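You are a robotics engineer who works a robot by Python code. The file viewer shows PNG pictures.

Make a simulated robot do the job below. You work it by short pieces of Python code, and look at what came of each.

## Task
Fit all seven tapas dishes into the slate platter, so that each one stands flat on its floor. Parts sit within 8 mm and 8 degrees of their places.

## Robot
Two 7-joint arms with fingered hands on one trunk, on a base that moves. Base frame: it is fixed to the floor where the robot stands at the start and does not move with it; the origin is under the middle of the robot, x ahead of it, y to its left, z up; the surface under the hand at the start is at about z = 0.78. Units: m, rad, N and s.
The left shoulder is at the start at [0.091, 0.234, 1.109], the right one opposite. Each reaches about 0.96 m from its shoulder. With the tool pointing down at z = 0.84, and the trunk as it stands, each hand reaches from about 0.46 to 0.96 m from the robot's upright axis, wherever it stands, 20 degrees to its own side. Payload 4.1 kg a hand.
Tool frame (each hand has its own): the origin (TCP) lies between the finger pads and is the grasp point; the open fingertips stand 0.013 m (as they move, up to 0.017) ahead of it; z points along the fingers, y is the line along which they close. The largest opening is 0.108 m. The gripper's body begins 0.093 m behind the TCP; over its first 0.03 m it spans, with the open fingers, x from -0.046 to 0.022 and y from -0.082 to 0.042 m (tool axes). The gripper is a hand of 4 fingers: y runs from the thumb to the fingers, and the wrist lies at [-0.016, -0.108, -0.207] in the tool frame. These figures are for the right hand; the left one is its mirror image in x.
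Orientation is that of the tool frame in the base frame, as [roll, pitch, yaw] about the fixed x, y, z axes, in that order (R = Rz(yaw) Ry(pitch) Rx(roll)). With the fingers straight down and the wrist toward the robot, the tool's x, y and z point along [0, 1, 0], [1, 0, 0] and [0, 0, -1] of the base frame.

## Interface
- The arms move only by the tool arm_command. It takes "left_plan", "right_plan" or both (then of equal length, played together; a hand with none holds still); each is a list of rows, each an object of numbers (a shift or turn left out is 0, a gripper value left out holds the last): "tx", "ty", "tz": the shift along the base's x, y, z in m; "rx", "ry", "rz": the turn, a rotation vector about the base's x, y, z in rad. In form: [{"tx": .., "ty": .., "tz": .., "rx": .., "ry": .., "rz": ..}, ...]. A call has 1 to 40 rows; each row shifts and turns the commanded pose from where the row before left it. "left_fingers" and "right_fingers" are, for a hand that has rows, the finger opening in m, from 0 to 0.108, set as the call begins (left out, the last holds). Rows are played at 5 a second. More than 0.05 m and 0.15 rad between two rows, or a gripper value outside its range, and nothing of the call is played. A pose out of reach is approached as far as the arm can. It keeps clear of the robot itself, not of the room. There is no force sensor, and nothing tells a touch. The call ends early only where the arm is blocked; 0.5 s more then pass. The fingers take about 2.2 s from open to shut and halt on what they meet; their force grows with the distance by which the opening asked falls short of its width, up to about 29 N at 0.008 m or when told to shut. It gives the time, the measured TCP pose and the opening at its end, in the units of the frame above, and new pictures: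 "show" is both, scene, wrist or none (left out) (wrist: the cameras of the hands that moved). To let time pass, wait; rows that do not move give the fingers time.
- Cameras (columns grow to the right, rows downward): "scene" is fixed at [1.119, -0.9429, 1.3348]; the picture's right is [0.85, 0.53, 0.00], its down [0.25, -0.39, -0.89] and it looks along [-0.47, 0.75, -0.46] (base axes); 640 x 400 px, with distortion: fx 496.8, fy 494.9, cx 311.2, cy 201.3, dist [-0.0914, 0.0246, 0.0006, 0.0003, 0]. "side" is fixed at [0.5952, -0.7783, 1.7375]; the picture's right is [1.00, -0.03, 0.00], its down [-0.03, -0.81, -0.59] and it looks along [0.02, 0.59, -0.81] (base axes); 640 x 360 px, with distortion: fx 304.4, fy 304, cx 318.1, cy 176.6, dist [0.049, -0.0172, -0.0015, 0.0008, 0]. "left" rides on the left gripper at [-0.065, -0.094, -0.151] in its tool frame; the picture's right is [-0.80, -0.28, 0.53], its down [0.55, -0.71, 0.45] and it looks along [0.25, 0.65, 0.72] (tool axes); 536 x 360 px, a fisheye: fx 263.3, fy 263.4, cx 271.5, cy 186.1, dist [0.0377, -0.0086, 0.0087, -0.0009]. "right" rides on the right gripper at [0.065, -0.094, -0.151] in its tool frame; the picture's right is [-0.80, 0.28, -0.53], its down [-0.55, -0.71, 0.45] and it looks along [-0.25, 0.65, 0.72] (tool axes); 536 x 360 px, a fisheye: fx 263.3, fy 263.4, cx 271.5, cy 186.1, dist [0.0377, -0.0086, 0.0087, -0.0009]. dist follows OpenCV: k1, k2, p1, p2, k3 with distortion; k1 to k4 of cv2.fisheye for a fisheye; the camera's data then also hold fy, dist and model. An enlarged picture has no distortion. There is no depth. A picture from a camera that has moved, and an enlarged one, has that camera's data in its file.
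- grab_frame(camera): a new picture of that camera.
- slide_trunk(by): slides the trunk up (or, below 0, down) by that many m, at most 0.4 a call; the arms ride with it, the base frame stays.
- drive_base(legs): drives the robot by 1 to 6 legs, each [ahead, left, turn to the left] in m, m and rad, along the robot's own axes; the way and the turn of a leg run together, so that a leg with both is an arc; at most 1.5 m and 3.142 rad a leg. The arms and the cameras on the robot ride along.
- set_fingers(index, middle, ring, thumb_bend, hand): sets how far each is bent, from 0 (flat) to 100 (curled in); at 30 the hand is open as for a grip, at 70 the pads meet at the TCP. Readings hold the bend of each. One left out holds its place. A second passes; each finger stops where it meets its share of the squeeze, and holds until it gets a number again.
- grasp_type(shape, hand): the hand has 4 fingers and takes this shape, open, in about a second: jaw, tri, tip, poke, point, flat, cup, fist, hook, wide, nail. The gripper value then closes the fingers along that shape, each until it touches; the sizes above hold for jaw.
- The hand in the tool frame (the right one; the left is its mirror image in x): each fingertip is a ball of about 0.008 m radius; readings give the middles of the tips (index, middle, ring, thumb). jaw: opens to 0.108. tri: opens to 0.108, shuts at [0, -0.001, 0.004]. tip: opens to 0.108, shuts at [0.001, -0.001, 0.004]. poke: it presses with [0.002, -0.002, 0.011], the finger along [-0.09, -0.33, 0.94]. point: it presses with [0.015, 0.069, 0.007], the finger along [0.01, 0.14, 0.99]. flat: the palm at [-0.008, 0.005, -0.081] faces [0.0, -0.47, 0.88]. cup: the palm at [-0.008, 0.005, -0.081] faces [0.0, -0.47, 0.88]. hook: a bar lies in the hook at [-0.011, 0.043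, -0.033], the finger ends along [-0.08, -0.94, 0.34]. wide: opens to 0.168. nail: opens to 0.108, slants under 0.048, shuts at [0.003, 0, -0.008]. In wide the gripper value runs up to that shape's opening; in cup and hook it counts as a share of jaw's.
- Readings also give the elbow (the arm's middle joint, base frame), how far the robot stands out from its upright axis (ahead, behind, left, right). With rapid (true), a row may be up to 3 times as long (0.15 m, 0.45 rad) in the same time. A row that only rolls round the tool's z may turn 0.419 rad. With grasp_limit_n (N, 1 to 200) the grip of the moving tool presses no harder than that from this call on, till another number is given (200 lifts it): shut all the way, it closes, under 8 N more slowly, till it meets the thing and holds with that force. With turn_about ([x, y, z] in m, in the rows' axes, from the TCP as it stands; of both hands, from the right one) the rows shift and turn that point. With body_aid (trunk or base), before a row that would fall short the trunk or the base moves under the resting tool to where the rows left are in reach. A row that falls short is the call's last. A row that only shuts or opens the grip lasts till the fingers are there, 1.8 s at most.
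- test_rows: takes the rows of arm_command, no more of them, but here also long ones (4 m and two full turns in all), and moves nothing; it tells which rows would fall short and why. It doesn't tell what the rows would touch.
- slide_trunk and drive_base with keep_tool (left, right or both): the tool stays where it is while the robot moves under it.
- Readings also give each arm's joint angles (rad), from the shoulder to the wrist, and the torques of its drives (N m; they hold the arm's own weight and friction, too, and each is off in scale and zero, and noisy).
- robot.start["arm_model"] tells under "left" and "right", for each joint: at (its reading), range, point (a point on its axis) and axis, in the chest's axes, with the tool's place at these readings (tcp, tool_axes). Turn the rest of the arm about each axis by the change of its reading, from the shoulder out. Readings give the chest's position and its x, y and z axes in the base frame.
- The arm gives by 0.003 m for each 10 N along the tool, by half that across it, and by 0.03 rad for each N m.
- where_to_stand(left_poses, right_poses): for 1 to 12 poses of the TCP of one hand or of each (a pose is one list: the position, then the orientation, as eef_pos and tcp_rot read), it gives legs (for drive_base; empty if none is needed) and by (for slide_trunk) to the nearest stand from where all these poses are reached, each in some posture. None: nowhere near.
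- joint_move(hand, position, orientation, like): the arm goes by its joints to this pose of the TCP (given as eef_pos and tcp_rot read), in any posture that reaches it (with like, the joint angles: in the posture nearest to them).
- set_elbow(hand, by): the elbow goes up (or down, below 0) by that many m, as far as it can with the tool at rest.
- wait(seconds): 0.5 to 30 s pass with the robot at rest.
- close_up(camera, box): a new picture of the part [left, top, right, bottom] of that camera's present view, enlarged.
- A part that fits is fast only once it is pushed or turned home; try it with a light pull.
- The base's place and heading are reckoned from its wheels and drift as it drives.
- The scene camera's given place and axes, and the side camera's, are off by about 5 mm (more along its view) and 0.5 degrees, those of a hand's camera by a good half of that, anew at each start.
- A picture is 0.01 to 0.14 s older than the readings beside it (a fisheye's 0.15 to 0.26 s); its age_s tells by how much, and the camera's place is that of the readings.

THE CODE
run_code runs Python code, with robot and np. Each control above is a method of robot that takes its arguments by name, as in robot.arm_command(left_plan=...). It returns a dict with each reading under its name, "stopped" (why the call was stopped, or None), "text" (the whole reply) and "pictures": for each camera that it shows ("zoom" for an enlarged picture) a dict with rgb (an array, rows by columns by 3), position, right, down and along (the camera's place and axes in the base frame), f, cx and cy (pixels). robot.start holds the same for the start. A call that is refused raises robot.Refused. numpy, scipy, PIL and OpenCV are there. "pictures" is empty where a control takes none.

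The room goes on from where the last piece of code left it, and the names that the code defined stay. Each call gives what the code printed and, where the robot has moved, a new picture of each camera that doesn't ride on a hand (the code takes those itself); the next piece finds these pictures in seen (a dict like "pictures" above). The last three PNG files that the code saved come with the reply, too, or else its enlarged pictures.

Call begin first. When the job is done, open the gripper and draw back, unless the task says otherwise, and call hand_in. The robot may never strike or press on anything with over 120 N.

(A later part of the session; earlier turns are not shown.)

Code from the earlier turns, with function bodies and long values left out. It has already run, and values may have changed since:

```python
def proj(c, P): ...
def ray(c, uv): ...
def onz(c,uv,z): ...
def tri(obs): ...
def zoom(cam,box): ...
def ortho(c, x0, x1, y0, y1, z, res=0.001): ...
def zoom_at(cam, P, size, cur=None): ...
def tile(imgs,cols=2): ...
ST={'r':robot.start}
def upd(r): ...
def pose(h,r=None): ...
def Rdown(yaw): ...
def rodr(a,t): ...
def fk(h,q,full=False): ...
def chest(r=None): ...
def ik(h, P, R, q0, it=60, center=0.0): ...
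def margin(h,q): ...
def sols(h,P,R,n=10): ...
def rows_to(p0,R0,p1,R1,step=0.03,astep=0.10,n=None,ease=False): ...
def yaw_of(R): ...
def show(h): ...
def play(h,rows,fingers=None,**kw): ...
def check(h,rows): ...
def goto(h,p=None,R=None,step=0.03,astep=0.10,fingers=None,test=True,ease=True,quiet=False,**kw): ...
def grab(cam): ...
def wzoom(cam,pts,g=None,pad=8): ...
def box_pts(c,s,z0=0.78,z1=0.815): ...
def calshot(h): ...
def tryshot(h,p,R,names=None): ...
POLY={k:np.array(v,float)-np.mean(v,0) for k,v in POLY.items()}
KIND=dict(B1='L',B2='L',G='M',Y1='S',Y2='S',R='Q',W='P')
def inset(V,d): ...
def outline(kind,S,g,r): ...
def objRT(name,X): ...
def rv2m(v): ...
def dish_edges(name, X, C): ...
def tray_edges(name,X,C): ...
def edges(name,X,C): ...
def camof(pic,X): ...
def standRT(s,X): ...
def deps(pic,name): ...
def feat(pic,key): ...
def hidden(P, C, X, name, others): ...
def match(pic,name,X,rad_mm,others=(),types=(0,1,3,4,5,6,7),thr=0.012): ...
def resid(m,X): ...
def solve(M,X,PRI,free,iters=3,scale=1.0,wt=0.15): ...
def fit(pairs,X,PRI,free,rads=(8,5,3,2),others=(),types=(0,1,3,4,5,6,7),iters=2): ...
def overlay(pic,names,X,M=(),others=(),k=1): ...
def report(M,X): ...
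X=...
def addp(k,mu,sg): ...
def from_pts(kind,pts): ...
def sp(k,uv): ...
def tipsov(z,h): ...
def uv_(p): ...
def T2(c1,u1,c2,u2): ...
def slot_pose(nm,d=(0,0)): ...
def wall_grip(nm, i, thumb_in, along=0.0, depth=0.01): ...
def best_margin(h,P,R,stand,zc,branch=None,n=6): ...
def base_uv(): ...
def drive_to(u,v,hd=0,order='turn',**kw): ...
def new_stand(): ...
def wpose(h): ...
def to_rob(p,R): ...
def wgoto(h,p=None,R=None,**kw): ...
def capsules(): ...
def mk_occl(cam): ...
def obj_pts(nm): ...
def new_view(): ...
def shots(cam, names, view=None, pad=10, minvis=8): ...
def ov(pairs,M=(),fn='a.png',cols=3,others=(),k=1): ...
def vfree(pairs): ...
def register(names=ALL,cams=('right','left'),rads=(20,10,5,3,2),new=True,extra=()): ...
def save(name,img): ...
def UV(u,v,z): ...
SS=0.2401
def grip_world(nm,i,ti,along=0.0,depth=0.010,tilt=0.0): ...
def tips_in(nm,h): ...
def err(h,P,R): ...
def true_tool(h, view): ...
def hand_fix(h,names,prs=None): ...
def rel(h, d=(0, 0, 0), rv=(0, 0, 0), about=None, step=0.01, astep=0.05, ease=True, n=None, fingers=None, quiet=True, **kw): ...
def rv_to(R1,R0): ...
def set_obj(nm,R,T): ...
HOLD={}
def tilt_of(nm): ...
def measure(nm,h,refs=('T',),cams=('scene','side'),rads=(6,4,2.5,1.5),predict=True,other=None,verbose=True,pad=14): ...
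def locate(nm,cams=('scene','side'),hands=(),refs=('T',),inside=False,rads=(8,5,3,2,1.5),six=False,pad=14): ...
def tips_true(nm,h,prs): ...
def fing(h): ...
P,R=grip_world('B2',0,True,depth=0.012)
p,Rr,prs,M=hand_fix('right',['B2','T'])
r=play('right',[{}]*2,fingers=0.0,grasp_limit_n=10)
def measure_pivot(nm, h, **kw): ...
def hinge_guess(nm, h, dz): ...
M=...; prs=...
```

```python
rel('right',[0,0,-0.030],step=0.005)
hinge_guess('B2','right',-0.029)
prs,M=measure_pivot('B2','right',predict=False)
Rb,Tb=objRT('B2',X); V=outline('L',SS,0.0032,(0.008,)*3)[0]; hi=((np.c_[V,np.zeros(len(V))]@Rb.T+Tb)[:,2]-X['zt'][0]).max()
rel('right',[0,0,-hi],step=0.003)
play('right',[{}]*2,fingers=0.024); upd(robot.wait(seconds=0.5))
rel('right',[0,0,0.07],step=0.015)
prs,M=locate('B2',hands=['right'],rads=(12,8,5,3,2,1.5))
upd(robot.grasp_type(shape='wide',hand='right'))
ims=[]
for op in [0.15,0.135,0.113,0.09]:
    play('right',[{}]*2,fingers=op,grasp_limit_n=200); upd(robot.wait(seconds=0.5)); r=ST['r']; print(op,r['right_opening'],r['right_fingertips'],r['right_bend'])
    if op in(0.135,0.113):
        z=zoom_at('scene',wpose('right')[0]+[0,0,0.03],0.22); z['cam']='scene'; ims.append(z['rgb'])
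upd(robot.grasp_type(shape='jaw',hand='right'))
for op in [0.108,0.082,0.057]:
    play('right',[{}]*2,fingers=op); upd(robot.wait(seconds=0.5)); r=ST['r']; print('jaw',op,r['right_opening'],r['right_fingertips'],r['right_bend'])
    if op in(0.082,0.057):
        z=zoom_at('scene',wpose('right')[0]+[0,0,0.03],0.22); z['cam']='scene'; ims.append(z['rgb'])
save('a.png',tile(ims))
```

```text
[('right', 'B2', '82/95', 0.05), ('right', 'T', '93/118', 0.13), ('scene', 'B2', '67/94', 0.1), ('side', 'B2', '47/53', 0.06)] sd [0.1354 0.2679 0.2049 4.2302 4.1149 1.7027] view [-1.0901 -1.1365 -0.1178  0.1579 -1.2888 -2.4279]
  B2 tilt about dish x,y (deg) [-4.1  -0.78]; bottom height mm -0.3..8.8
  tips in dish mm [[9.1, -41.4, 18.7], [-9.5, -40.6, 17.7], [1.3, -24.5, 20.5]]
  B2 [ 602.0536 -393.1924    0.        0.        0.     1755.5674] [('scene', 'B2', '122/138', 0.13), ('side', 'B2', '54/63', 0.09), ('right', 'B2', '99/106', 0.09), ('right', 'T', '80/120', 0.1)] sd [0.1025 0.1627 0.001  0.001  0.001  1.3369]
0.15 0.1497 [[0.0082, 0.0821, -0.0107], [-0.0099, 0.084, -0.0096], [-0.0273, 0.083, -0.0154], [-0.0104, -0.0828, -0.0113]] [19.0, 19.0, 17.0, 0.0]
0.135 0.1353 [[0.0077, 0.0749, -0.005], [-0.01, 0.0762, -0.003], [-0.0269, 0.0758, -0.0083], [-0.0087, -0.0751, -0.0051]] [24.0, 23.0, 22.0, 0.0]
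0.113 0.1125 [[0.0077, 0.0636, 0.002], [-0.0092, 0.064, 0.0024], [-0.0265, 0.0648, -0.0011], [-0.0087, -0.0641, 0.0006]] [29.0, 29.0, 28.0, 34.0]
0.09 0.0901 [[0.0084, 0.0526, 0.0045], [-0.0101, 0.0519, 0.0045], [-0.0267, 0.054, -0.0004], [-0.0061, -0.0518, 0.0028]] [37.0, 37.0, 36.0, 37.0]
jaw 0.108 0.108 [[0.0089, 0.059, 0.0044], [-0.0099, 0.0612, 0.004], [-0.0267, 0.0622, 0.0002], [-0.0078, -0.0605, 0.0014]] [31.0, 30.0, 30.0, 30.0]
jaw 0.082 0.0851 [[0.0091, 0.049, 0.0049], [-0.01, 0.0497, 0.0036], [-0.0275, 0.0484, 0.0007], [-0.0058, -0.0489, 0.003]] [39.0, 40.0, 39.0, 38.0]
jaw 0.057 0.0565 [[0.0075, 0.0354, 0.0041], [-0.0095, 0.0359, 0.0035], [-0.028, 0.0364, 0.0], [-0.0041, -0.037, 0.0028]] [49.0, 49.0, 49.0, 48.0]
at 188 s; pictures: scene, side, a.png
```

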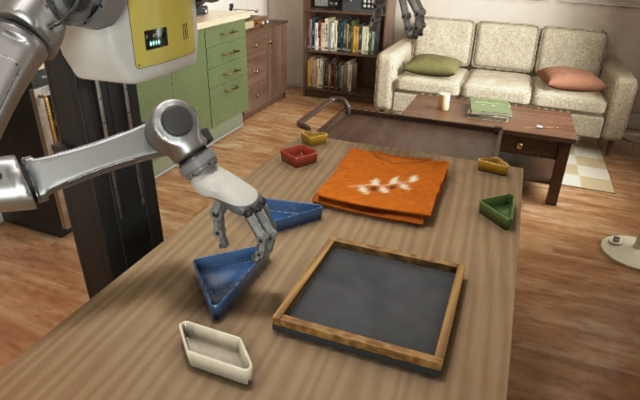

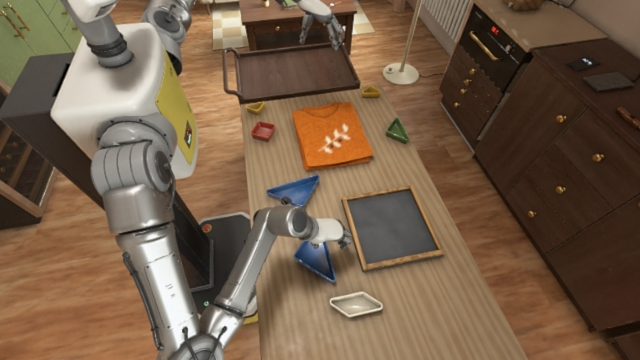

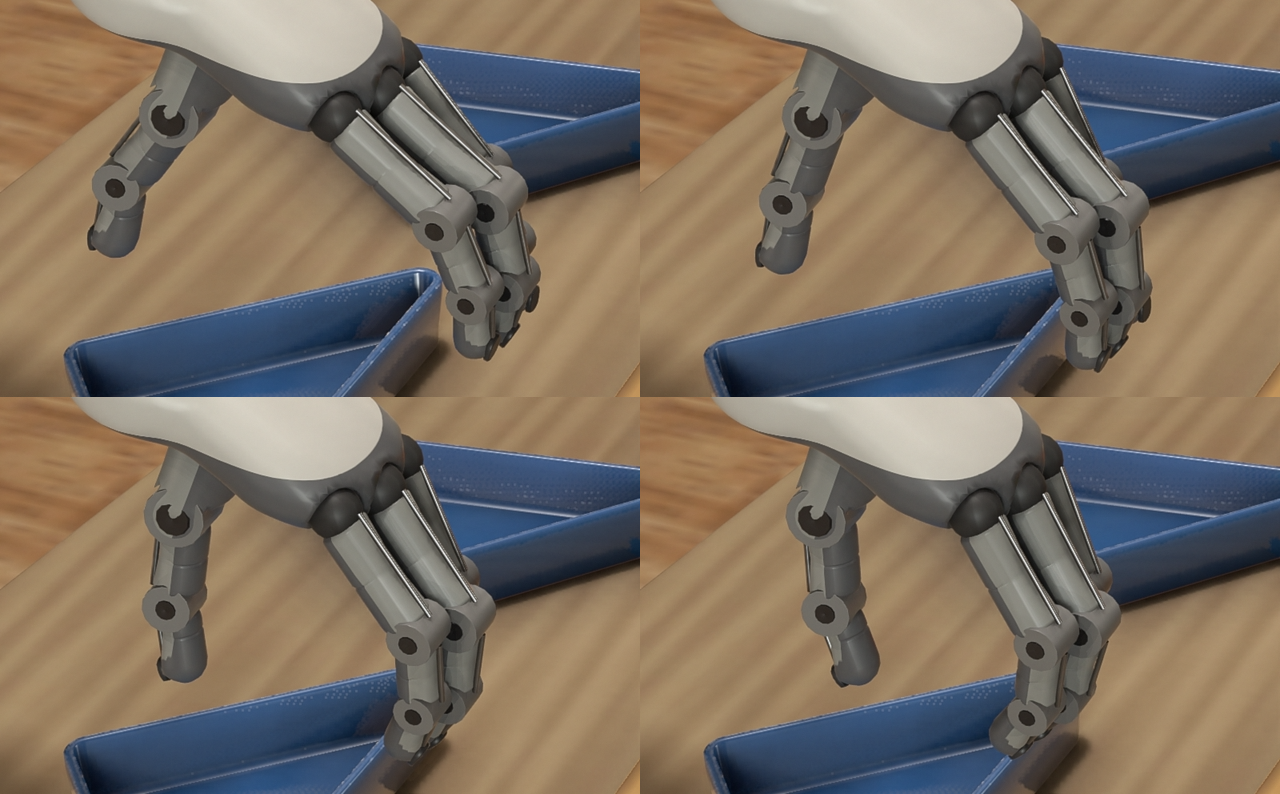

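```python
def across_grip(nm,i,h,zc,xth,zf,along=0.0,flip=False):
    # fingers on wall i, thumb on what lies opposite; zc = height of the finger balls, xth = thumb's tool x, zf = finger balls' tool z
    O=outline(KIND[nm],SS,0.0012+0.002*(1-zc/0.031),(0.0095,)*3)[0]; _,N=inset(POLY[KIND[nm]],0); n=N[i]; t=np.array([-n[1],n[0]])
    hi,lo=(O@n).max(),(O@n).min(); Rg=Rdown(np.degrees(np.arctan2(n[1],n[0]))+(180 if flip else 0))
    g=np.r_[n*(hi+lo)/2+t*along,zc+zf]-Rg[:,0]*xth
    return g,Rg,hi-lo
def approach(h,nm,g,Rg,refs,up=(0.06,0.03),fingers=None,first=True):
    Ro,To=objRT(nm,X); P,R=Ro@g+To,Ro@Rg
    if first:
        if wgoto(h,P+[0,0,up[0]],R,fingers=fingers) is None: return None
    p,Rr,prs,M=hand_fix(h,[nm]+refs)
    rel(h,P+[0,0,up[1]]-p,rv_to(R,Rr),step=0.012)
    p,Rr,prs,M=hand_fix(h,[nm]+refs); print('  left to go',(P-p)*1000,np.degrees(rv_to(R,Rr)))
    return P,R,p,Rr,prs,M
def descend(h,nm,P,R,p,Rr,refs,tol=0.0012):
    rel(h,P-p,rv_to(R,Rr),step=0.008)
    p,Rr,prs,M=hand_fix(h,[nm]+refs); print('  off',(p-P)*1000,np.degrees(rv_to(Rr,R)))
    if np.abs(p-P).max()>tol:
        rel(h,P-p,rv_to(R,Rr),step=0.004); p,Rr,prs,M=hand_fix(h,[nm]+refs); print('  off',(p-P)*1000,np.degrees(rv_to(Rr,R)))
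    print('  tips',tips_true(nm,h,prs).tolist()); return prs,M
upd(robot.grasp_type(shape='wide',hand='right'))
g,Rg,w=across_grip('B2',0,'right',0.023,-0.0083,0.0022); print(g,w)
out=approach('right','B2',g,Rg,['T'],fingers=0.13)
if out:
    P,R,p,Rr,prs,M=out; prs,M=descend('right','B2',P,R,p,Rr,['T'])
    play('right',[{}]*3,fingers=0.0,grasp_limit_n=14); upd(robot.wait(seconds=0.7)); fing('right')
    prs,M=measure('B2','right',predict=False)
    rel('right',[0,0,0.008],step=0.003); fing('right')
    prs,M=measure('B2','right')
    ov(prs,M,cols=2)
```

```text
[0.0083 0.0176 0.0252] 0.11178932933682666
right pos [ 0.5821 -0.3938  0.8679] yaw 10.27 zaxis [ 0.0058  0.0051 -1.    ] open 0.1332 q [-0.1   0.94 -0.7   2.49  0.03 -1.35  1.07] elb [0.2983, -0.7155, 1.0276] t 190.6
  hand fix mm [-0.7147 -0.108   0.413 ] deg [-0.1962 -0.3225  0.379 ] [('B2', 63, 0.11), ('T', 83, 0.18)]
  hand fix mm [ 0.0209 -0.9426  1.9968] deg [-0.0474 -0.242   0.2892] [('B2', 59, 0.09), ('T', 95, 0.11)]
  left to go [ -1.0674   0.7967 -29.0806] [ 0.0908 -0.1769 -0.0244]
  hand fix mm [ 0.3629 -0.5148 -0.1783] deg [-0.0086 -0.0713 -0.0144] [('B2', 60, 0.06), ('T', 93, 0.09)]
  off [-0.6164  0.0387 -2.7927] [-0.1636  0.3271 -0.394 ]
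  hand fix mm [-1.0076  0.3054 -0.5799] deg [-0.0955 -0.0251 -0.0432] [('B2', 46, 0.14), ('T', 95, 0.07)]
  off [-2.0795 -0.8427 -0.3949] [-0.074   0.0454  0.0932]
  tips [[16.7, -53.5, 28.1], [-2.8, -52.8, 26.3], [-18.6, -52.9, 32.6], [-1.3, 91.9, 28.5]]
  open 0.104 d_idx 128.0 d_mid 124.5 [[0.009, 0.0641, 0.0038], [-0.0098, 0.0606, 0.0037], [-0.0078, -0.0639, 0.0013]] [28.0, 30.0, 30.0, 34.0]
  [('right', 'B2', '50/73', 0.08), ('right', 'T', '97/124', 0.06), ('scene', 'B2', '84/103', 0.14), ('side', 'B2', '44/66', 0.2)] sd [0.1666 0.2494 0.2113 2.5947 3.7329 1.7829] view [-0.1569  0.7764  0.3335  0.2578 -1.9686  0.6689]
  B2 tilt about dish x,y (deg) [-0.16  0.06]; bottom height mm -0.0..0.4
  tips in dish mm [[18.2, -47.0, 23.6], [-0.6, -43.5, 23.6], [1.6, 81.0, 26.3]]
  open 0.104 d_idx 127.0 d_mid 124.6 [[0.009, 0.0641, 0.0038], [-0.01, 0.0617, 0.005], [-0.0075, -0.0629, 0.0015]] [28.0, 30.0, 30.0, 34.0]
  [('right', 'B2', '48/57', 0.05), ('right', 'T', '86/124', 0.1), ('scene', 'B2', '62/103', 0.12), ('side', 'B2', '49/65', 0.23)] sd [0.1707 0.26   0.2278 2.6861 3.6587 1.8868] view [ 0.0524 -1.4096 -0.4171 -0.1979 -2.1792  0.1755]
  B2 tilt about dish x,y (deg) [-0.16  2.01]; bottom height mm 2.4..9.5
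  tips in dish mm [[15.7, -47.0, 24.2], [-3.2, -44.5, 22.3], [0.0, 80.1, 26.3]]
at 199 s; pictures: scene, side, a.png
```

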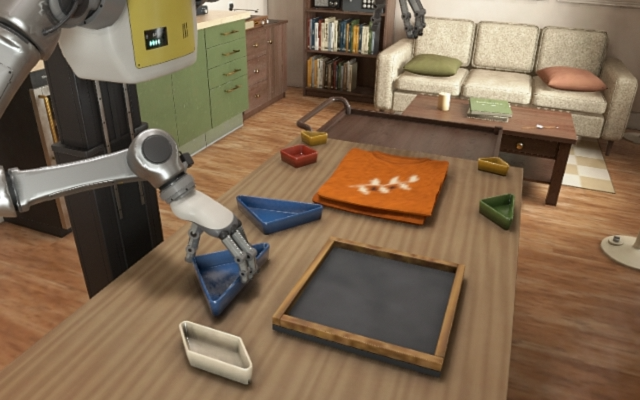

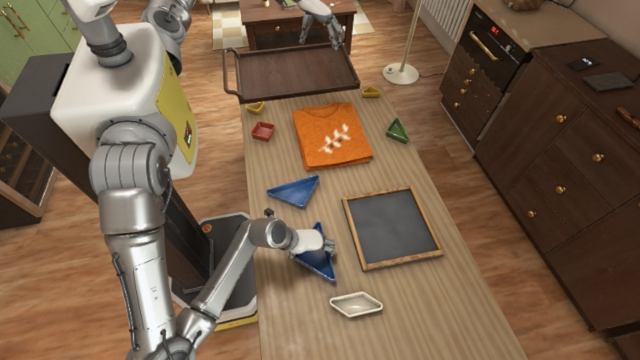

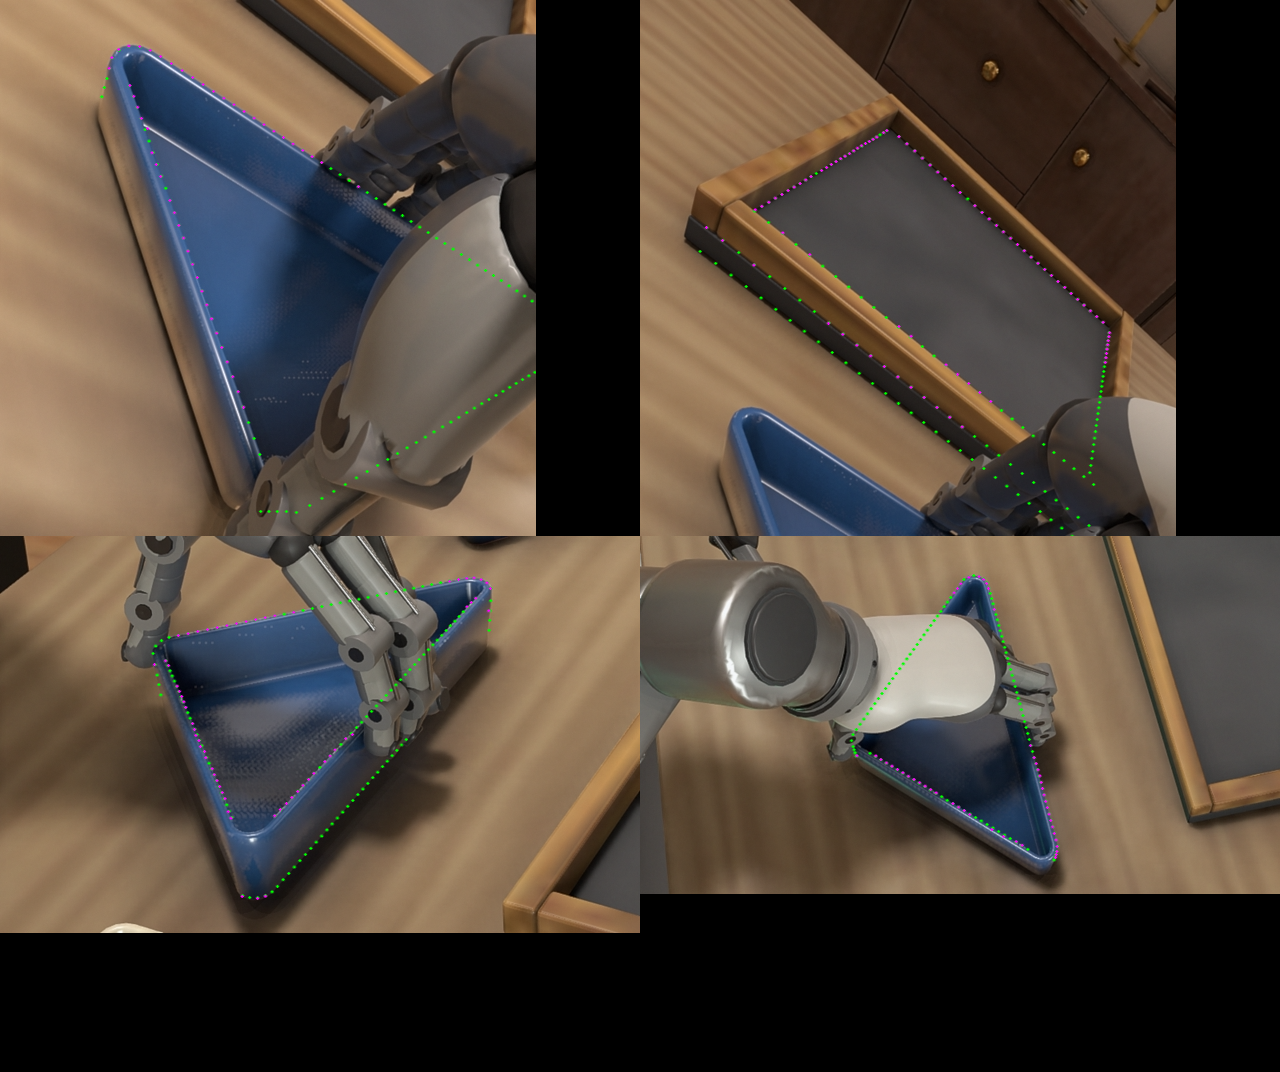

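```python
rel('right',[0,0,0.004],step=0.003)
for k in range(3):
    prs,M=measure('B2','right'); fing('right'); print(ST['r']['right_fingertips'][2],ST['r']['clock'])
    upd(robot.wait(seconds=4))
prs,M=measure('B2','right'); print(ST['r']['clock'])
ov(prs,M,cols=2)
```

```text
[('right', 'B2', '55/62', 0.07), ('right', 'T', '91/124', 0.08), ('scene', 'B2', '65/101', 0.15), ('side', 'B2', '55/63', 0.26)] sd [0.1645 0.247  0.2189 2.4953 3.5775 1.7222] view [ 0.1147 -0.1569  0.0451  0.2582 -1.7487 -0.0177]
  B2 tilt about dish x,y (deg) [0.03 2.25]; bottom height mm 6.7..14.6
  tips in dish mm [[15.9, -48.9, 24.3], [-3.0, -46.3, 22.3], [-0.4, 79.7, 26.3]]
  open 0.104 d_idx 128.4 d_mid 126.0 [[0.009, 0.0641, 0.0038], [-0.01, 0.0617, 0.005], [-0.0084, -0.0643, 0.0011]] [28.0, 30.0, 31.0, 34.0]
[-0.0271, 0.061, 0.0] 199.8
  [('right', 'B2', '52/61', 0.07), ('right', 'T', '90/124', 0.07), ('scene', 'B2', '62/101', 0.14), ('side', 'B2', '49/62', 0.25)] sd [0.1727 0.2673 0.2281 2.531  3.7047 1.8995] view [-0.0256 -0.3353  0.0614  0.8599 -2.1917  0.0691]
  B2 tilt about dish x,y (deg) [0.32 3.88]; bottom height mm 3.1..16.7
  tips in dish mm [[15.9, -47.9, 26.1], [-3.1, -46.6, 22.9], [-0.3, 79.3, 26.3]]
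  open 0.1042 d_idx 127.0 d_mid 126.0 [[0.0092, 0.0627, 0.0032], [-0.01, 0.0617, 0.005], [-0.0084, -0.0643, 0.0011]] [28.0, 31.0, 31.0, 34.0]
[-0.0271, 0.061, 0.0] 203.8
  [('right', 'B2', '50/60', 0.06), ('right', 'T', '91/124', 0.07), ('scene', 'B2', '67/100', 0.14), ('side', 'B2', '52/64', 0.22)] sd [0.1641 0.247  0.2154 2.4274 3.5133 1.7964] view [ 0.0192 -0.3256  0.0704  0.6556 -2.1223  0.1874]
  B2 tilt about dish x,y (deg) [0.49 3.06]; bottom height mm 4.2..15.0
  tips in dish mm [[15.7, -47.9, 26.3], [-2.1, -45.7, 23.7], [-0.3, 79.3, 26.4]]
  open 0.1042 d_idx 127.0 d_mid 125.0 [[0.0092, 0.0627, 0.0032], [-0.0088, 0.0607, 0.0047], [-0.0084, -0.0643, 0.0011]] [28.0, 31.0, 31.0, 34.0]
[-0.0265, 0.0613, 0.0007] 207.8
  [('right', 'B2', '48/59', 0.08), ('right', 'T', '88/124', 0.06), ('scene', 'B2', '66/98', 0.17), ('side', 'B2', '50/63', 0.29)] sd [0.1726 0.2612 0.2268 2.5581 3.7045 1.8601] view [-0.0569 -0.29    0.1039  0.4244 -2.2653  0.2564]
  B2 tilt about dish x,y (deg) [0.7  4.06]; bottom height mm 2.0..16.4
  tips in dish mm [[16.1, -47.6, 27.1], [-2.8, -46.5, 23.5], [-0.2, 79.6, 26.4]]
211.8
at 212 s; pictures: scene, side, a.png
```

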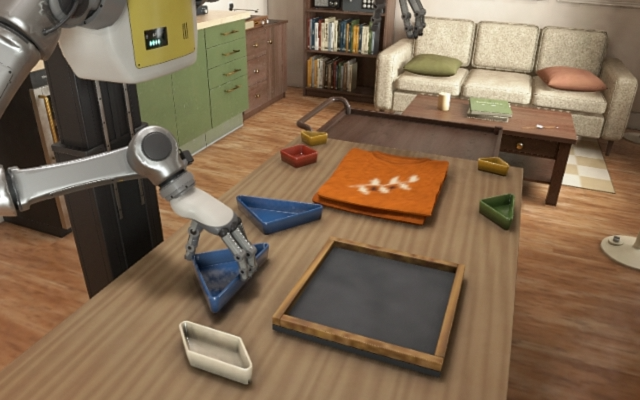

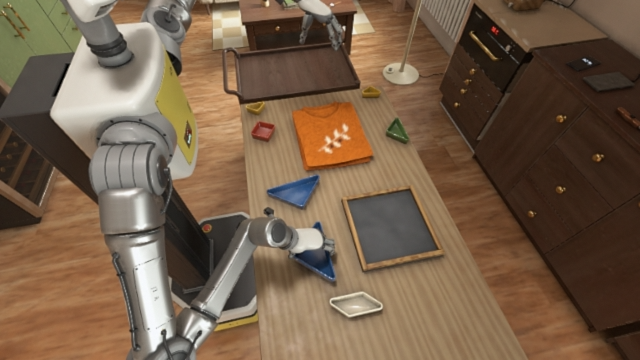

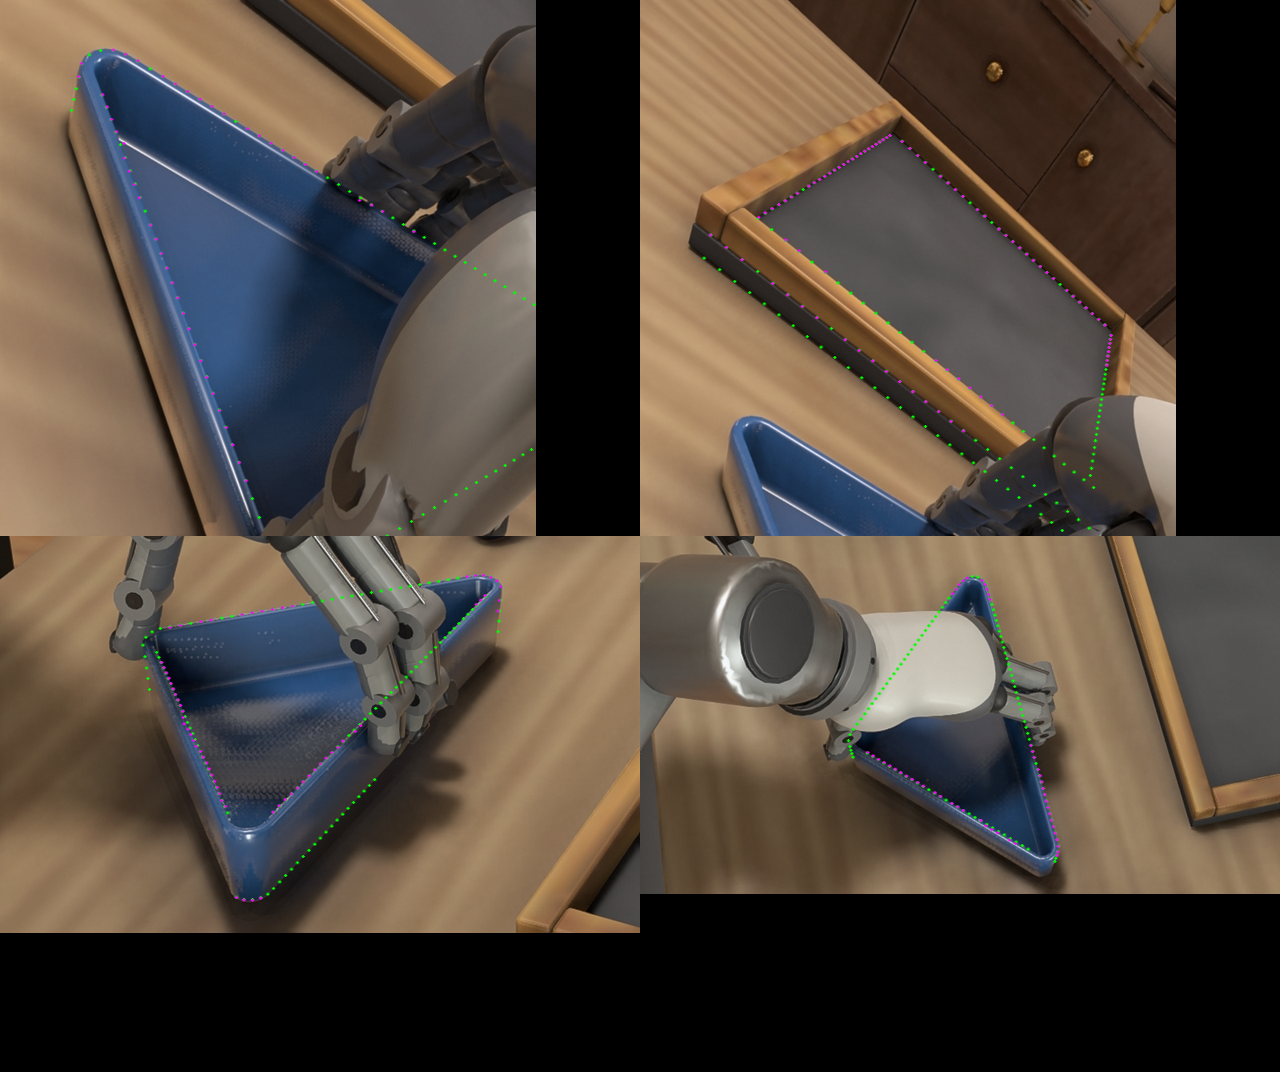

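```python
rel('right',[0,0,-0.0095],step=0.003)
play('right',[{}]*2,fingers=0.126); upd(robot.wait(seconds=0.5))
prs,M=locate('B2',hands=['right'],rads=(12,8,5,3,2,1.5))
g,Rg,w=across_grip('B2',0,'right',0.0215,-0.0088,0.0035)
Ro,To=objRT('B2',X); P,R=Ro@g+To,Ro@Rg
p,Rr=true_tool('right',prs[2][0]['view'])
prs,M=descend('right','B2',P,R,p,Rr,['T'])
play('right',[{}]*3,fingers=0.1075,grasp_limit_n=200); upd(robot.wait(seconds=0.7)); fing('right')
prs,M=measure('B2','right',predict=False)
rel('right',[0,0,0.010],step=0.003); fing('right')
for k in range(3):
    prs,M=measure('B2','right'); fing('right'); print(ST['r']['right_fingertips'][2],ST['r']['clock'])
    if k<2: upd(robot.wait(seconds=2))
```

```text
B2 [ 599.4633 -393.1954    0.        0.        0.     1763.3287] [('scene', 'B2', '99/111', 0.09), ('side', 'B2', '44/72', 0.16), ('right', 'B2', '57/83', 0.05), ('right', 'T', '90/124', 0.09)] sd [0.1272 0.178  0.001  0.001  0.001  1.7528]
  hand fix mm [0.7196 0.6006 2.8387] deg [-0.0159 -0.2787 -0.0059] [('B2', 53, 0.07), ('T', 91, 0.14)]
  off [1.8477 0.0063 1.7245] [ 0.0494 -0.1307 -0.2567]
  hand fix mm [ 1.3891 -0.565   1.3432] deg [-0.0706 -0.1837 -0.0558] [('B2', 54, 0.05), ('T', 96, 0.06)]
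  off [ 1.4132  0.0377 -0.3696] [-0.0066 -0.0355  0.209 ]
  tips [[17.6, -54.3, 26.6], [-1.5, -54.8, 25.7], [-17.9, -55.0, 30.0], [0.7, 85.9, 27.2]]
  open 0.1123 d_idx 130.6 d_mid 127.2 [[0.009, 0.0656, 0.0024], [-0.01, 0.0622, 0.0031], [-0.0084, -0.065, 0.0009]] [28.0, 30.0, 30.0, 36.0]
  [('right', 'B2', '54/80', 0.08), ('right', 'T', '92/124', 0.1), ('scene', 'B2', '87/103', 0.12), ('side', 'B2', '40/66', 0.27)] sd [0.1834 0.2611 0.2233 2.6845 3.6302 1.9214] view [-0.8791 -0.1169 -0.2735  0.3912  0.4208 -1.4713]
  B2 tilt about dish x,y (deg) [-0.24  0.  ]; bottom height mm 0.0..0.5
  tips in dish mm [[17.9, -48.0, 20.7], [-1.1, -44.5, 20.0], [1.2, 82.7, 22.2]]
  open 0.0976 d_idx 102.8 d_mid 106.5 [[0.0079, 0.0519, 0.0051], [-0.0103, 0.0556, 0.0041], [-0.0063, -0.0509, 0.0032]] [34.0, 34.0, 31.0, 39.0]
  [('right', 'B2', '63/79', 0.08), ('right', 'T', '99/124', 0.09), ('scene', 'B2', '11/77', 0.27), ('side', 'B2', '8/63', 0.23)] sd [0.4633 0.4863 0.5379 8.2105 9.7393 6.6491] view [-0.6362  0.1794 -0.663   0.3144 -0.9582  0.5316]
  B2 tilt about dish x,y (deg) [4.55 1.53]; bottom height mm -2.8..8.4
  tips in dish mm [[15.8, -34.7, 28.4], [-2.5, -37.9, 29.1], [3.9, 68.2, 21.6]]
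  open 0.0976 d_idx 102.8 d_mid 106.5 [[0.0079, 0.0519, 0.0051], [-0.0103, 0.0556, 0.0041], [-0.0063, -0.0509, 0.0032]] [34.0, 34.0, 31.0, 39.0]
[-0.027, 0.0604, 0.001] 220.8
  [('right', 'T', '88/123', 0.08), ('scene', 'B2', '21/88', 0.4), ('side', 'B2', '9/68', 0.41)] sd [ 0.7319  1.513   0.9437 32.2501 19.953   8.8129] view [-0.4509  0.0054 -0.0588  0.5179 -2.2509  0.1426]
  B2 tilt about dish x,y (deg) [ 7.25 -0.55]; bottom height mm -10.7..3.9
  tips in dish mm [[30.5, -36.0, 38.9], [12.5, -35.0, 38.2], [7.4, 85.4, 24.9]]
  open 0.1052 d_idx 123.3 d_mid 121.2 [[0.0088, 0.0629, 0.0041], [-0.0091, 0.0608, 0.0048], [-0.0073, -0.0604, 0.0028]] [30.0, 30.0, 30.0, 32.0]
[-0.0277, 0.0614, -0.0001] 222.8
  [('right', 'B2', '7/83', 0.05), ('right', 'T', '89/123', 0.08), ('scene', 'B2', '17/77', 0.52), ('side', 'B2', '9/75', 0.19)] sd [ 0.4468  0.9624  0.4511 22.2868 12.3804  9.4225] view [-0.4947  0.1152 -0.0201  0.2413 -2.2249  0.127 ]
  B2 tilt about dish x,y (deg) [  5.33 -13.9 ]; bottom height mm -32.2..16.4
  tips in dish mm [[27.9, -41.2, 32.6], [10.5, -38.2, 35.9], [16.6, 82.4, 25.0]]
  open 0.1052 d_idx 123.3 d_mid 121.2 [[0.0088, 0.0629, 0.0041], [-0.0091, 0.0608, 0.0048], [-0.0073, -0.0604, 0.0028]] [30.0, 30.0, 30.0, 32.0]
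[-0.0277, 0.0614, -0.0001] 224.8
at 225 s; pictures: scene, side, 570_zoom.png, 571_zoom.png, 572_zoom.png
```

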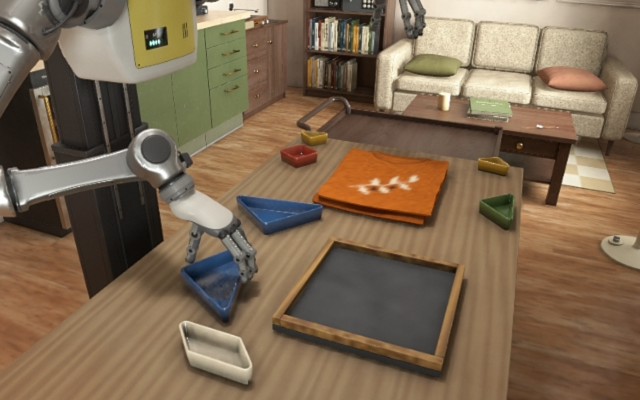

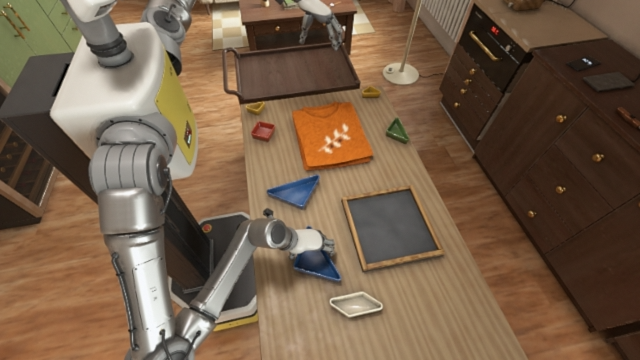

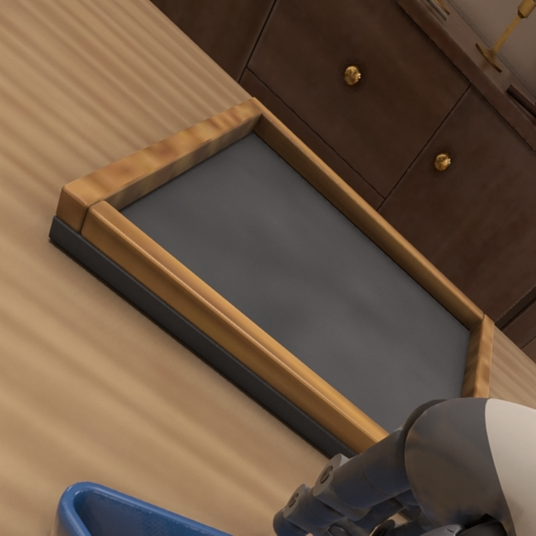

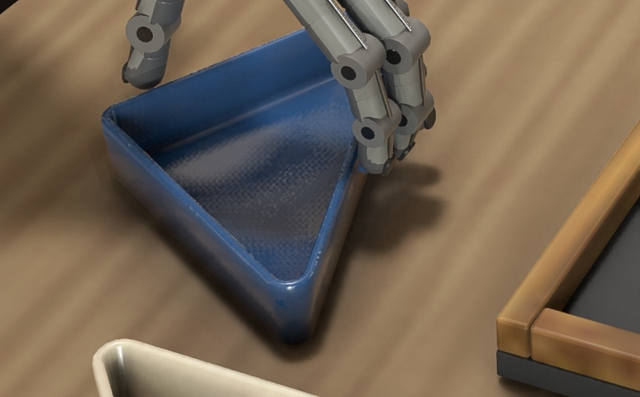

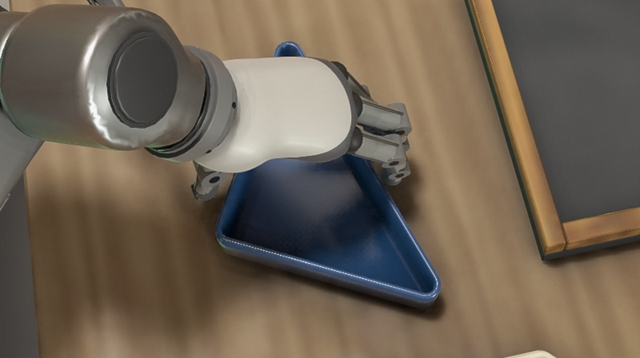

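```python
zl=[p for p,n in prs if p['cam']=='side'][0]
HOLD.pop('B2',None)
play('right',[{}]*2,fingers=0.14); rel('right',[0,0,0.07],step=0.012)
X['B2'][:]=from_pts('L',onz(camof(zl,X),[(439,302),(288,42),(217,240)],0.8105)[:,:2]); print(X['B2'])
prs,M=locate('B2',hands=['right'],rads=(12,8,5,3,2,1.5)); ov(prs,M,cols=2)
print(uv_([*X['B2'][:2],0]),np.degrees(X['B2'][5])-10)
```

```text
[ 0.5946 -0.4122  0.      0.      0.      2.0367]
  B2 [ 595.9918 -407.4237    0.        0.        0.     2047.9468] [('scene', 'B2', '103/116', 0.14), ('side', 'B2', '70/89', 0.16), ('right', 'B2', '58/73', 0.04), ('right', 'T', '96/140', 0.08)] sd [0.0955 0.1467 0.001  0.001  0.001  1.5751]
[ 0.5162 -0.5047  0.    ] 107.33870778468501
at 229 s; pictures: scene, side, a.png
```

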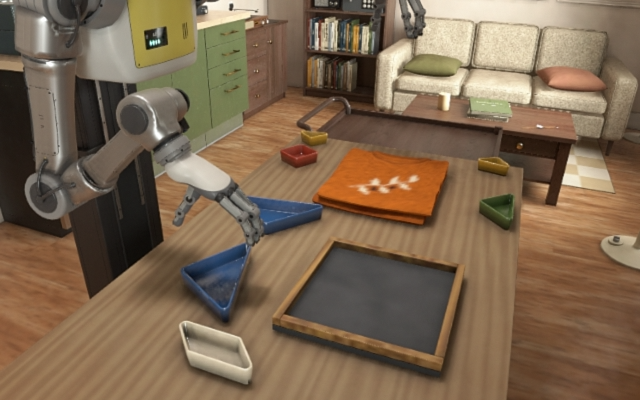

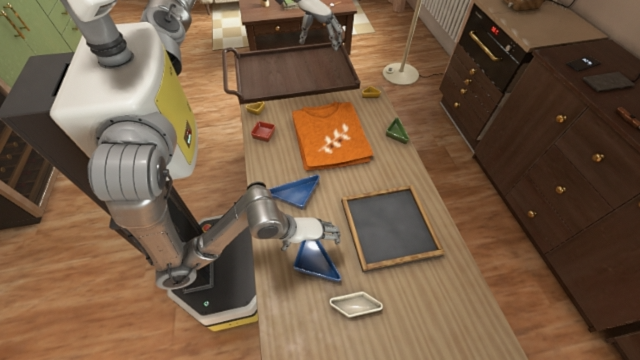

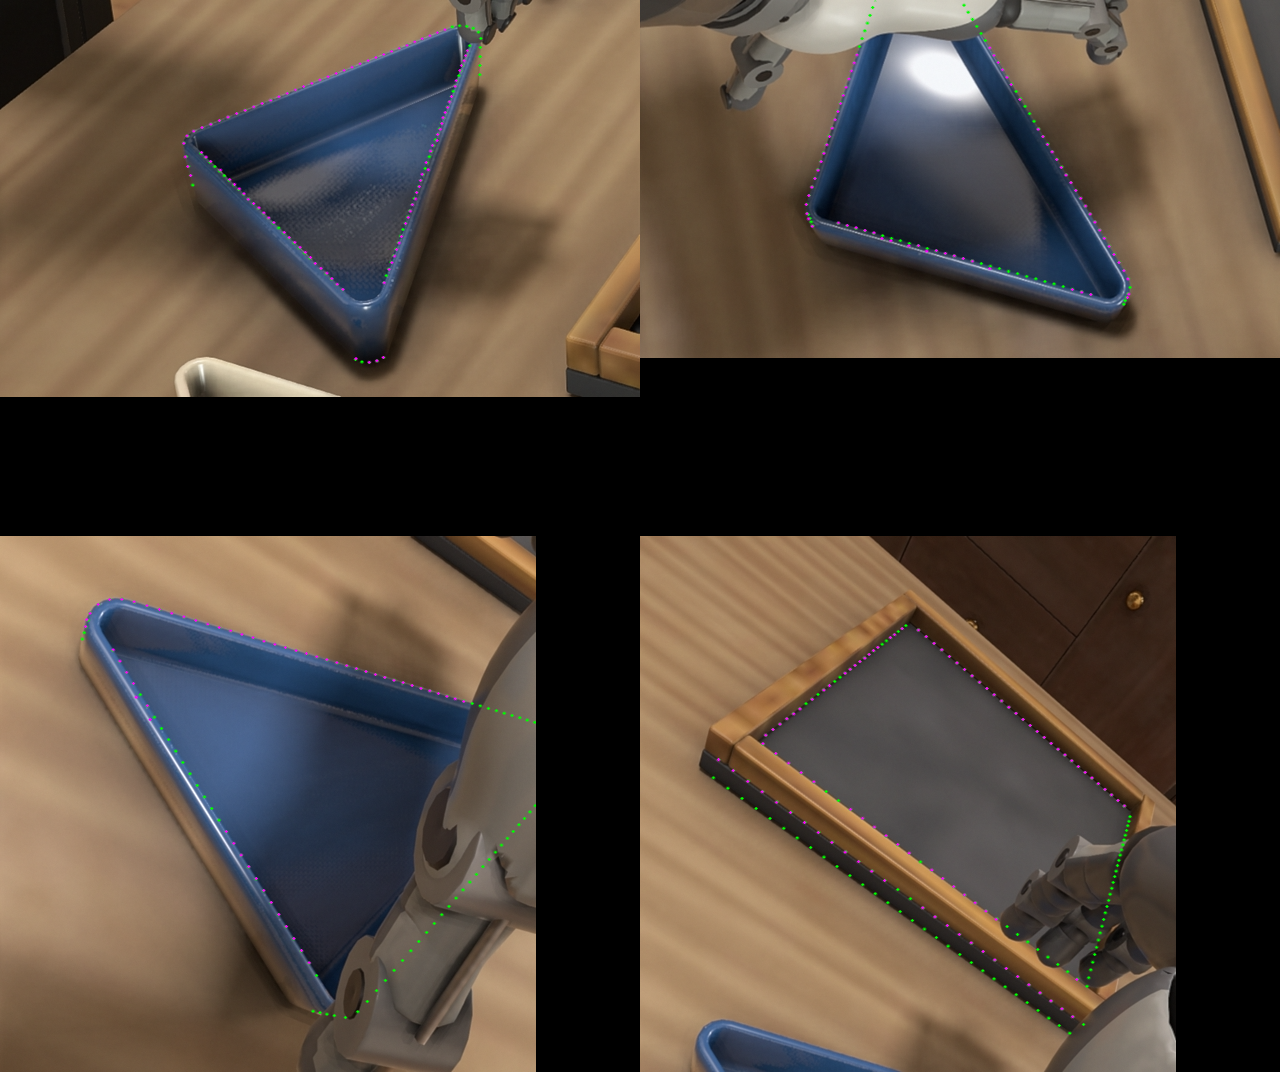

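```python
def wedge_grip(nm,i_f,i_t,zc,h='right',zf=0.0043,xl=-0.0087,shift=0.0,com=(0,0)):
    # fingers on wall i_f, thumb on wall i_t; the line of contacts passes through com (+shift along tool x)
    V,N=inset(POLY[KIND[nm]]*SS/4,0.0012+0.002*(1-zc/0.031)); d=N[i_f]-N[i_t]; d/=np.linalg.norm(d)
    Rg=Rdown(np.degrees(np.arctan2(d[1],d[0]))); c=np.array(com,float)+Rg[:2,0]*shift
    a=c+d*((N[i_f]@(V[i_f]-c))/(N[i_f]@d))+0.007*N[i_f]; b=c+d*((N[i_t]@(V[i_t]-c))/(N[i_t]@d))+0.007*N[i_t]
    if h=='left': xl=-xl
    return np.r_[(a+b)/2,zc+zf]-Rg[:,0]*xl,Rg,np.linalg.norm(a-b)-0.014
show('right')
g,Rg,w=wedge_grip('B2',0,2,0.022,com=(0,-0.0025),shift=0.001); print(g,yaw_of(Rg),w)
out=approach('right','B2',g,Rg,['T'],fingers=0.128)
if out:
    P,R,p,Rr,prs,M=out; prs,M=descend('right','B2',P,R,p,Rr,['T'],tol=0.0016)
    play('right',[{}]*3,fingers=0.0,grasp_limit_n=14); upd(robot.wait(seconds=0.7)); fing('right')
    prs,M=measure('B2','right',predict=False); print(tips_true('B2','right',prs).tolist())
    rel('right',[0,0,0.006],step=0.003); fing('right')
    prs,M=measure('B2','right'); print(tips_true('B2','right',prs).tolist())
    ov(prs,M,cols=2)
```

```text
right pos [ 0.5808 -0.3951  0.8839] yaw 11.07 zaxis [ 0.      0.0031 -1.    ] open 0.1414 q [-0.22  0.1  -0.16  2.51 -0.   -1.64  0.12] elb [0.2, -0.4608, 0.8947] t 229.0
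[0.0022 0.0106 0.0263] -67.5 0.09968405366179993
right pos [ 0.5844 -0.4176  0.8664] yaw 49.86 zaxis [-0.0051 -0.003  -1.    ] open 0.1268 q [-0.21  0.44  0.    2.44  0.74 -1.54 -0.3 ] elb [0.2261, -0.5869, 0.9243] t 231.3
  hand fix mm [ 0.8141 -0.3921  0.1707] deg [ 0.0591 -0.0624 -0.2458] [('B2', 53, 0.05), ('T', 37, 0.12)]
  hand fix mm [ 1.0165 -1.5535  1.2953] deg [ 0.1197 -0.2269  0.2431] [('B2', 51, 0.22), ('T', 38, 0.15)]
  left to go [ -0.387   -0.2955 -28.9694] [-0.1783  0.2819 -0.2606]
  hand fix mm [ 1.8128 -0.1558  1.6279] deg [ 0.1512 -0.1928  0.1499] [('B2', 48, 0.21), ('T', 33, 0.16)]
  off [-1.6398  1.5976  1.1043] [ 0.2098 -0.2478  0.1673]
  hand fix mm [ 0.7477 -0.3476  1.7205] deg [ 0.2435 -0.3873  0.4058] [('B2', 41, 0.49), ('T', 40, 0.17)]
  off [ 0.0997 -0.4854 -0.0063] [ 0.0421  0.1541 -0.0336]
  tips [[36.9, -52.4, 29.0], [21.1, -59.2, 28.9], [3.6, -66.5, 32.4], [-33.3, 72.6, 28.9]]
  open 0.1052 d_idx 122.7 d_mid 115.2 [[0.0091, 0.0624, 0.0031], [-0.0099, 0.0549, 0.0043], [-0.0072, -0.0603, 0.002]] [30.0, 36.0, 38.0, 29.0]
  [('right', 'B2', '51/63', 0.06), ('right', 'T', '47/57', 0.09), ('scene', 'B2', '69/77', 0.13), ('side', 'B2', '45/59', 0.16)] sd [0.1724 0.3061 0.227  3.4299 4.3401 1.9494] view [-0.0707 -0.1387  0.1753  0.9191 -0.8738  0.9626]
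  B2 tilt about dish x,y (deg) [0.15 0.02]; bottom height mm -0.1..0.2
  tips in dish mm [[33.2, -44.6, 23.2], [12.7, -44.5, 21.9], [-26.5, 63.8, 24.8]]
[[33.2, -44.6, 23.2], [12.7, -44.5, 21.9], [-5.0, -48.2, 25.2], [-26.5, 63.8, 24.8]]
  open 0.1019 d_idx 121.2 d_mid 113.5 [[0.0091, 0.0624, 0.0031], [-0.0088, 0.0547, 0.0045], [-0.0071, -0.0588, 0.0022]] [30.0, 36.0, 38.0, 32.0]
  [('right', 'B2', '46/63', 0.1), ('right', 'T', '45/56', 0.13), ('scene', 'B2', '68/78', 0.06), ('side', 'B2', '34/58', 0.18)] sd [0.1805 0.3478 0.232  3.5886 4.4766 2.1901] view [ 0.2345 -0.1489  0.2235  0.2336 -0.6182 -0.7785]
  B2 tilt about dish x,y (deg) [0.06 1.45]; bottom height mm -0.0..5.1
  tips in dish mm [[30.3, -46.6, 24.6], [10.9, -45.6, 22.7], [-27.3, 61.3, 25.0]]
[[30.3, -46.6, 24.6], [10.9, -45.6, 22.7], [-8.0, -49.7, 25.8], [-27.3, 61.3, 25.0]]
at 239 s; pictures: scene, side, a.png
```

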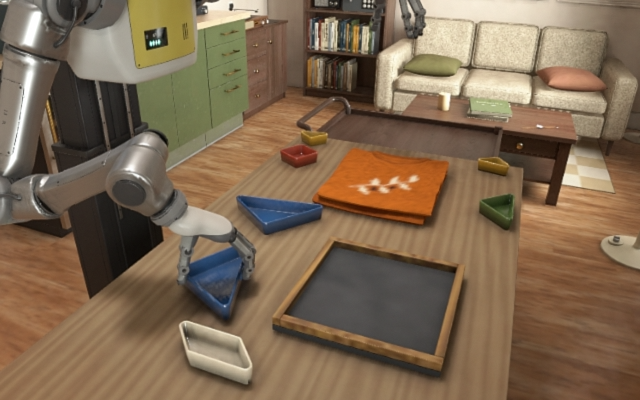

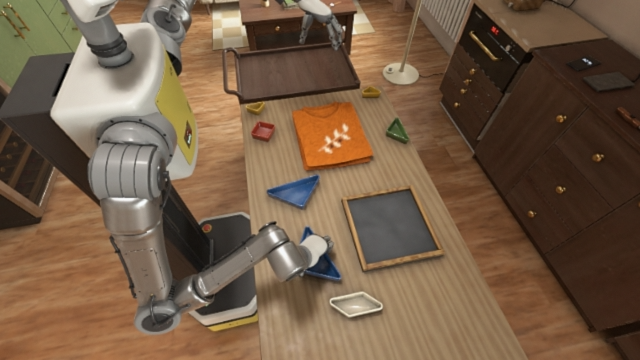

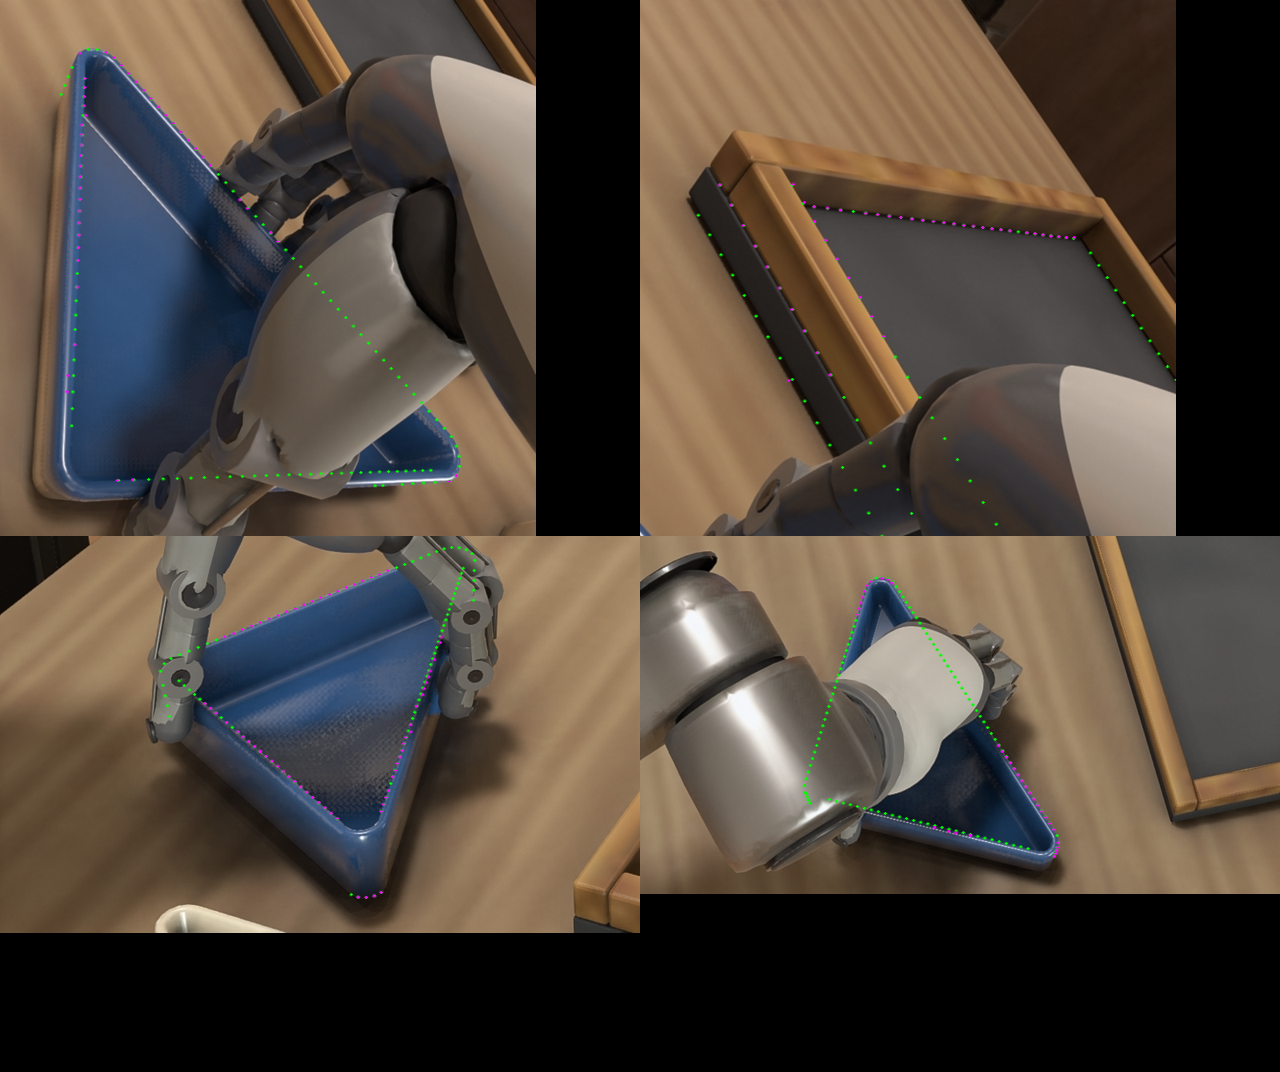

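```python
rel('right',[0,0,0.006],step=0.003)
for k in range(4):
    prs,M=measure('B2','right',verbose=False); t=tips_true('B2','right',prs); print(ST['r']['clock'],tilt_of('B2'),t.tolist(),[len(m['idx']) for m in M])
    if t[:,2].max()>29.5: break
    if k<3: upd(robot.wait(seconds=3))
fing('right'); show('right')
```

```text
240.5 tilt about dish x,y (deg) [-1.03  2.03]; bottom height mm 6.3..13.6 [[29.1, -45.5, 25.8], [9.4, -42.9, 24.0], [-8.9, -48.9, 26.1], [-27.7, 61.2, 25.8]] [42, 44, 57, 41]
243.5 tilt about dish x,y (deg) [-1.09  3.57]; bottom height mm 3.1..15.7 [[28.5, -44.6, 26.7], [7.9, -43.9, 22.8], [-10.0, -49.3, 26.1], [-27.8, 60.4, 25.9]] [49, 44, 66, 44]
246.5 tilt about dish x,y (deg) [-1.41  5.08]; bottom height mm -0.2..17.8 [[26.7, -45.1, 26.8], [7.2, -44.0, 23.5], [-10.8, -49.4, 26.3], [-27.9, 60.4, 26.3]] [50, 49, 60, 38]
249.5 tilt about dish x,y (deg) [-1.03  4.17]; bottom height mm -0.0..14.7 [[25.4, -46.3, 28.2], [5.1, -44.7, 25.1], [-12.8, -48.5, 29.4], [-30.4, 58.2, 27.8]] [54, 47, 67, 39]
  open 0.1002 d_idx 117.4 d_mid 108.8 [[0.0092, 0.0617, 0.0038], [-0.0094, 0.0531, 0.0054], [-0.0067, -0.0557, 0.0026]] [30.0, 36.0, 38.0, 33.0]
right pos [ 0.5844 -0.4181  0.8168] yaw 49.17 zaxis [-0.0065 -0.0044 -1.    ] open 0.1002 q [-0.26  0.39 -0.04  2.34  0.68 -1.43 -0.38] elb [0.2059, -0.5774, 0.9227] t 249.5
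at 250 s; pictures: scene, side, 634_zoom.png, 635_zoom.png, 636_zoom.png
```

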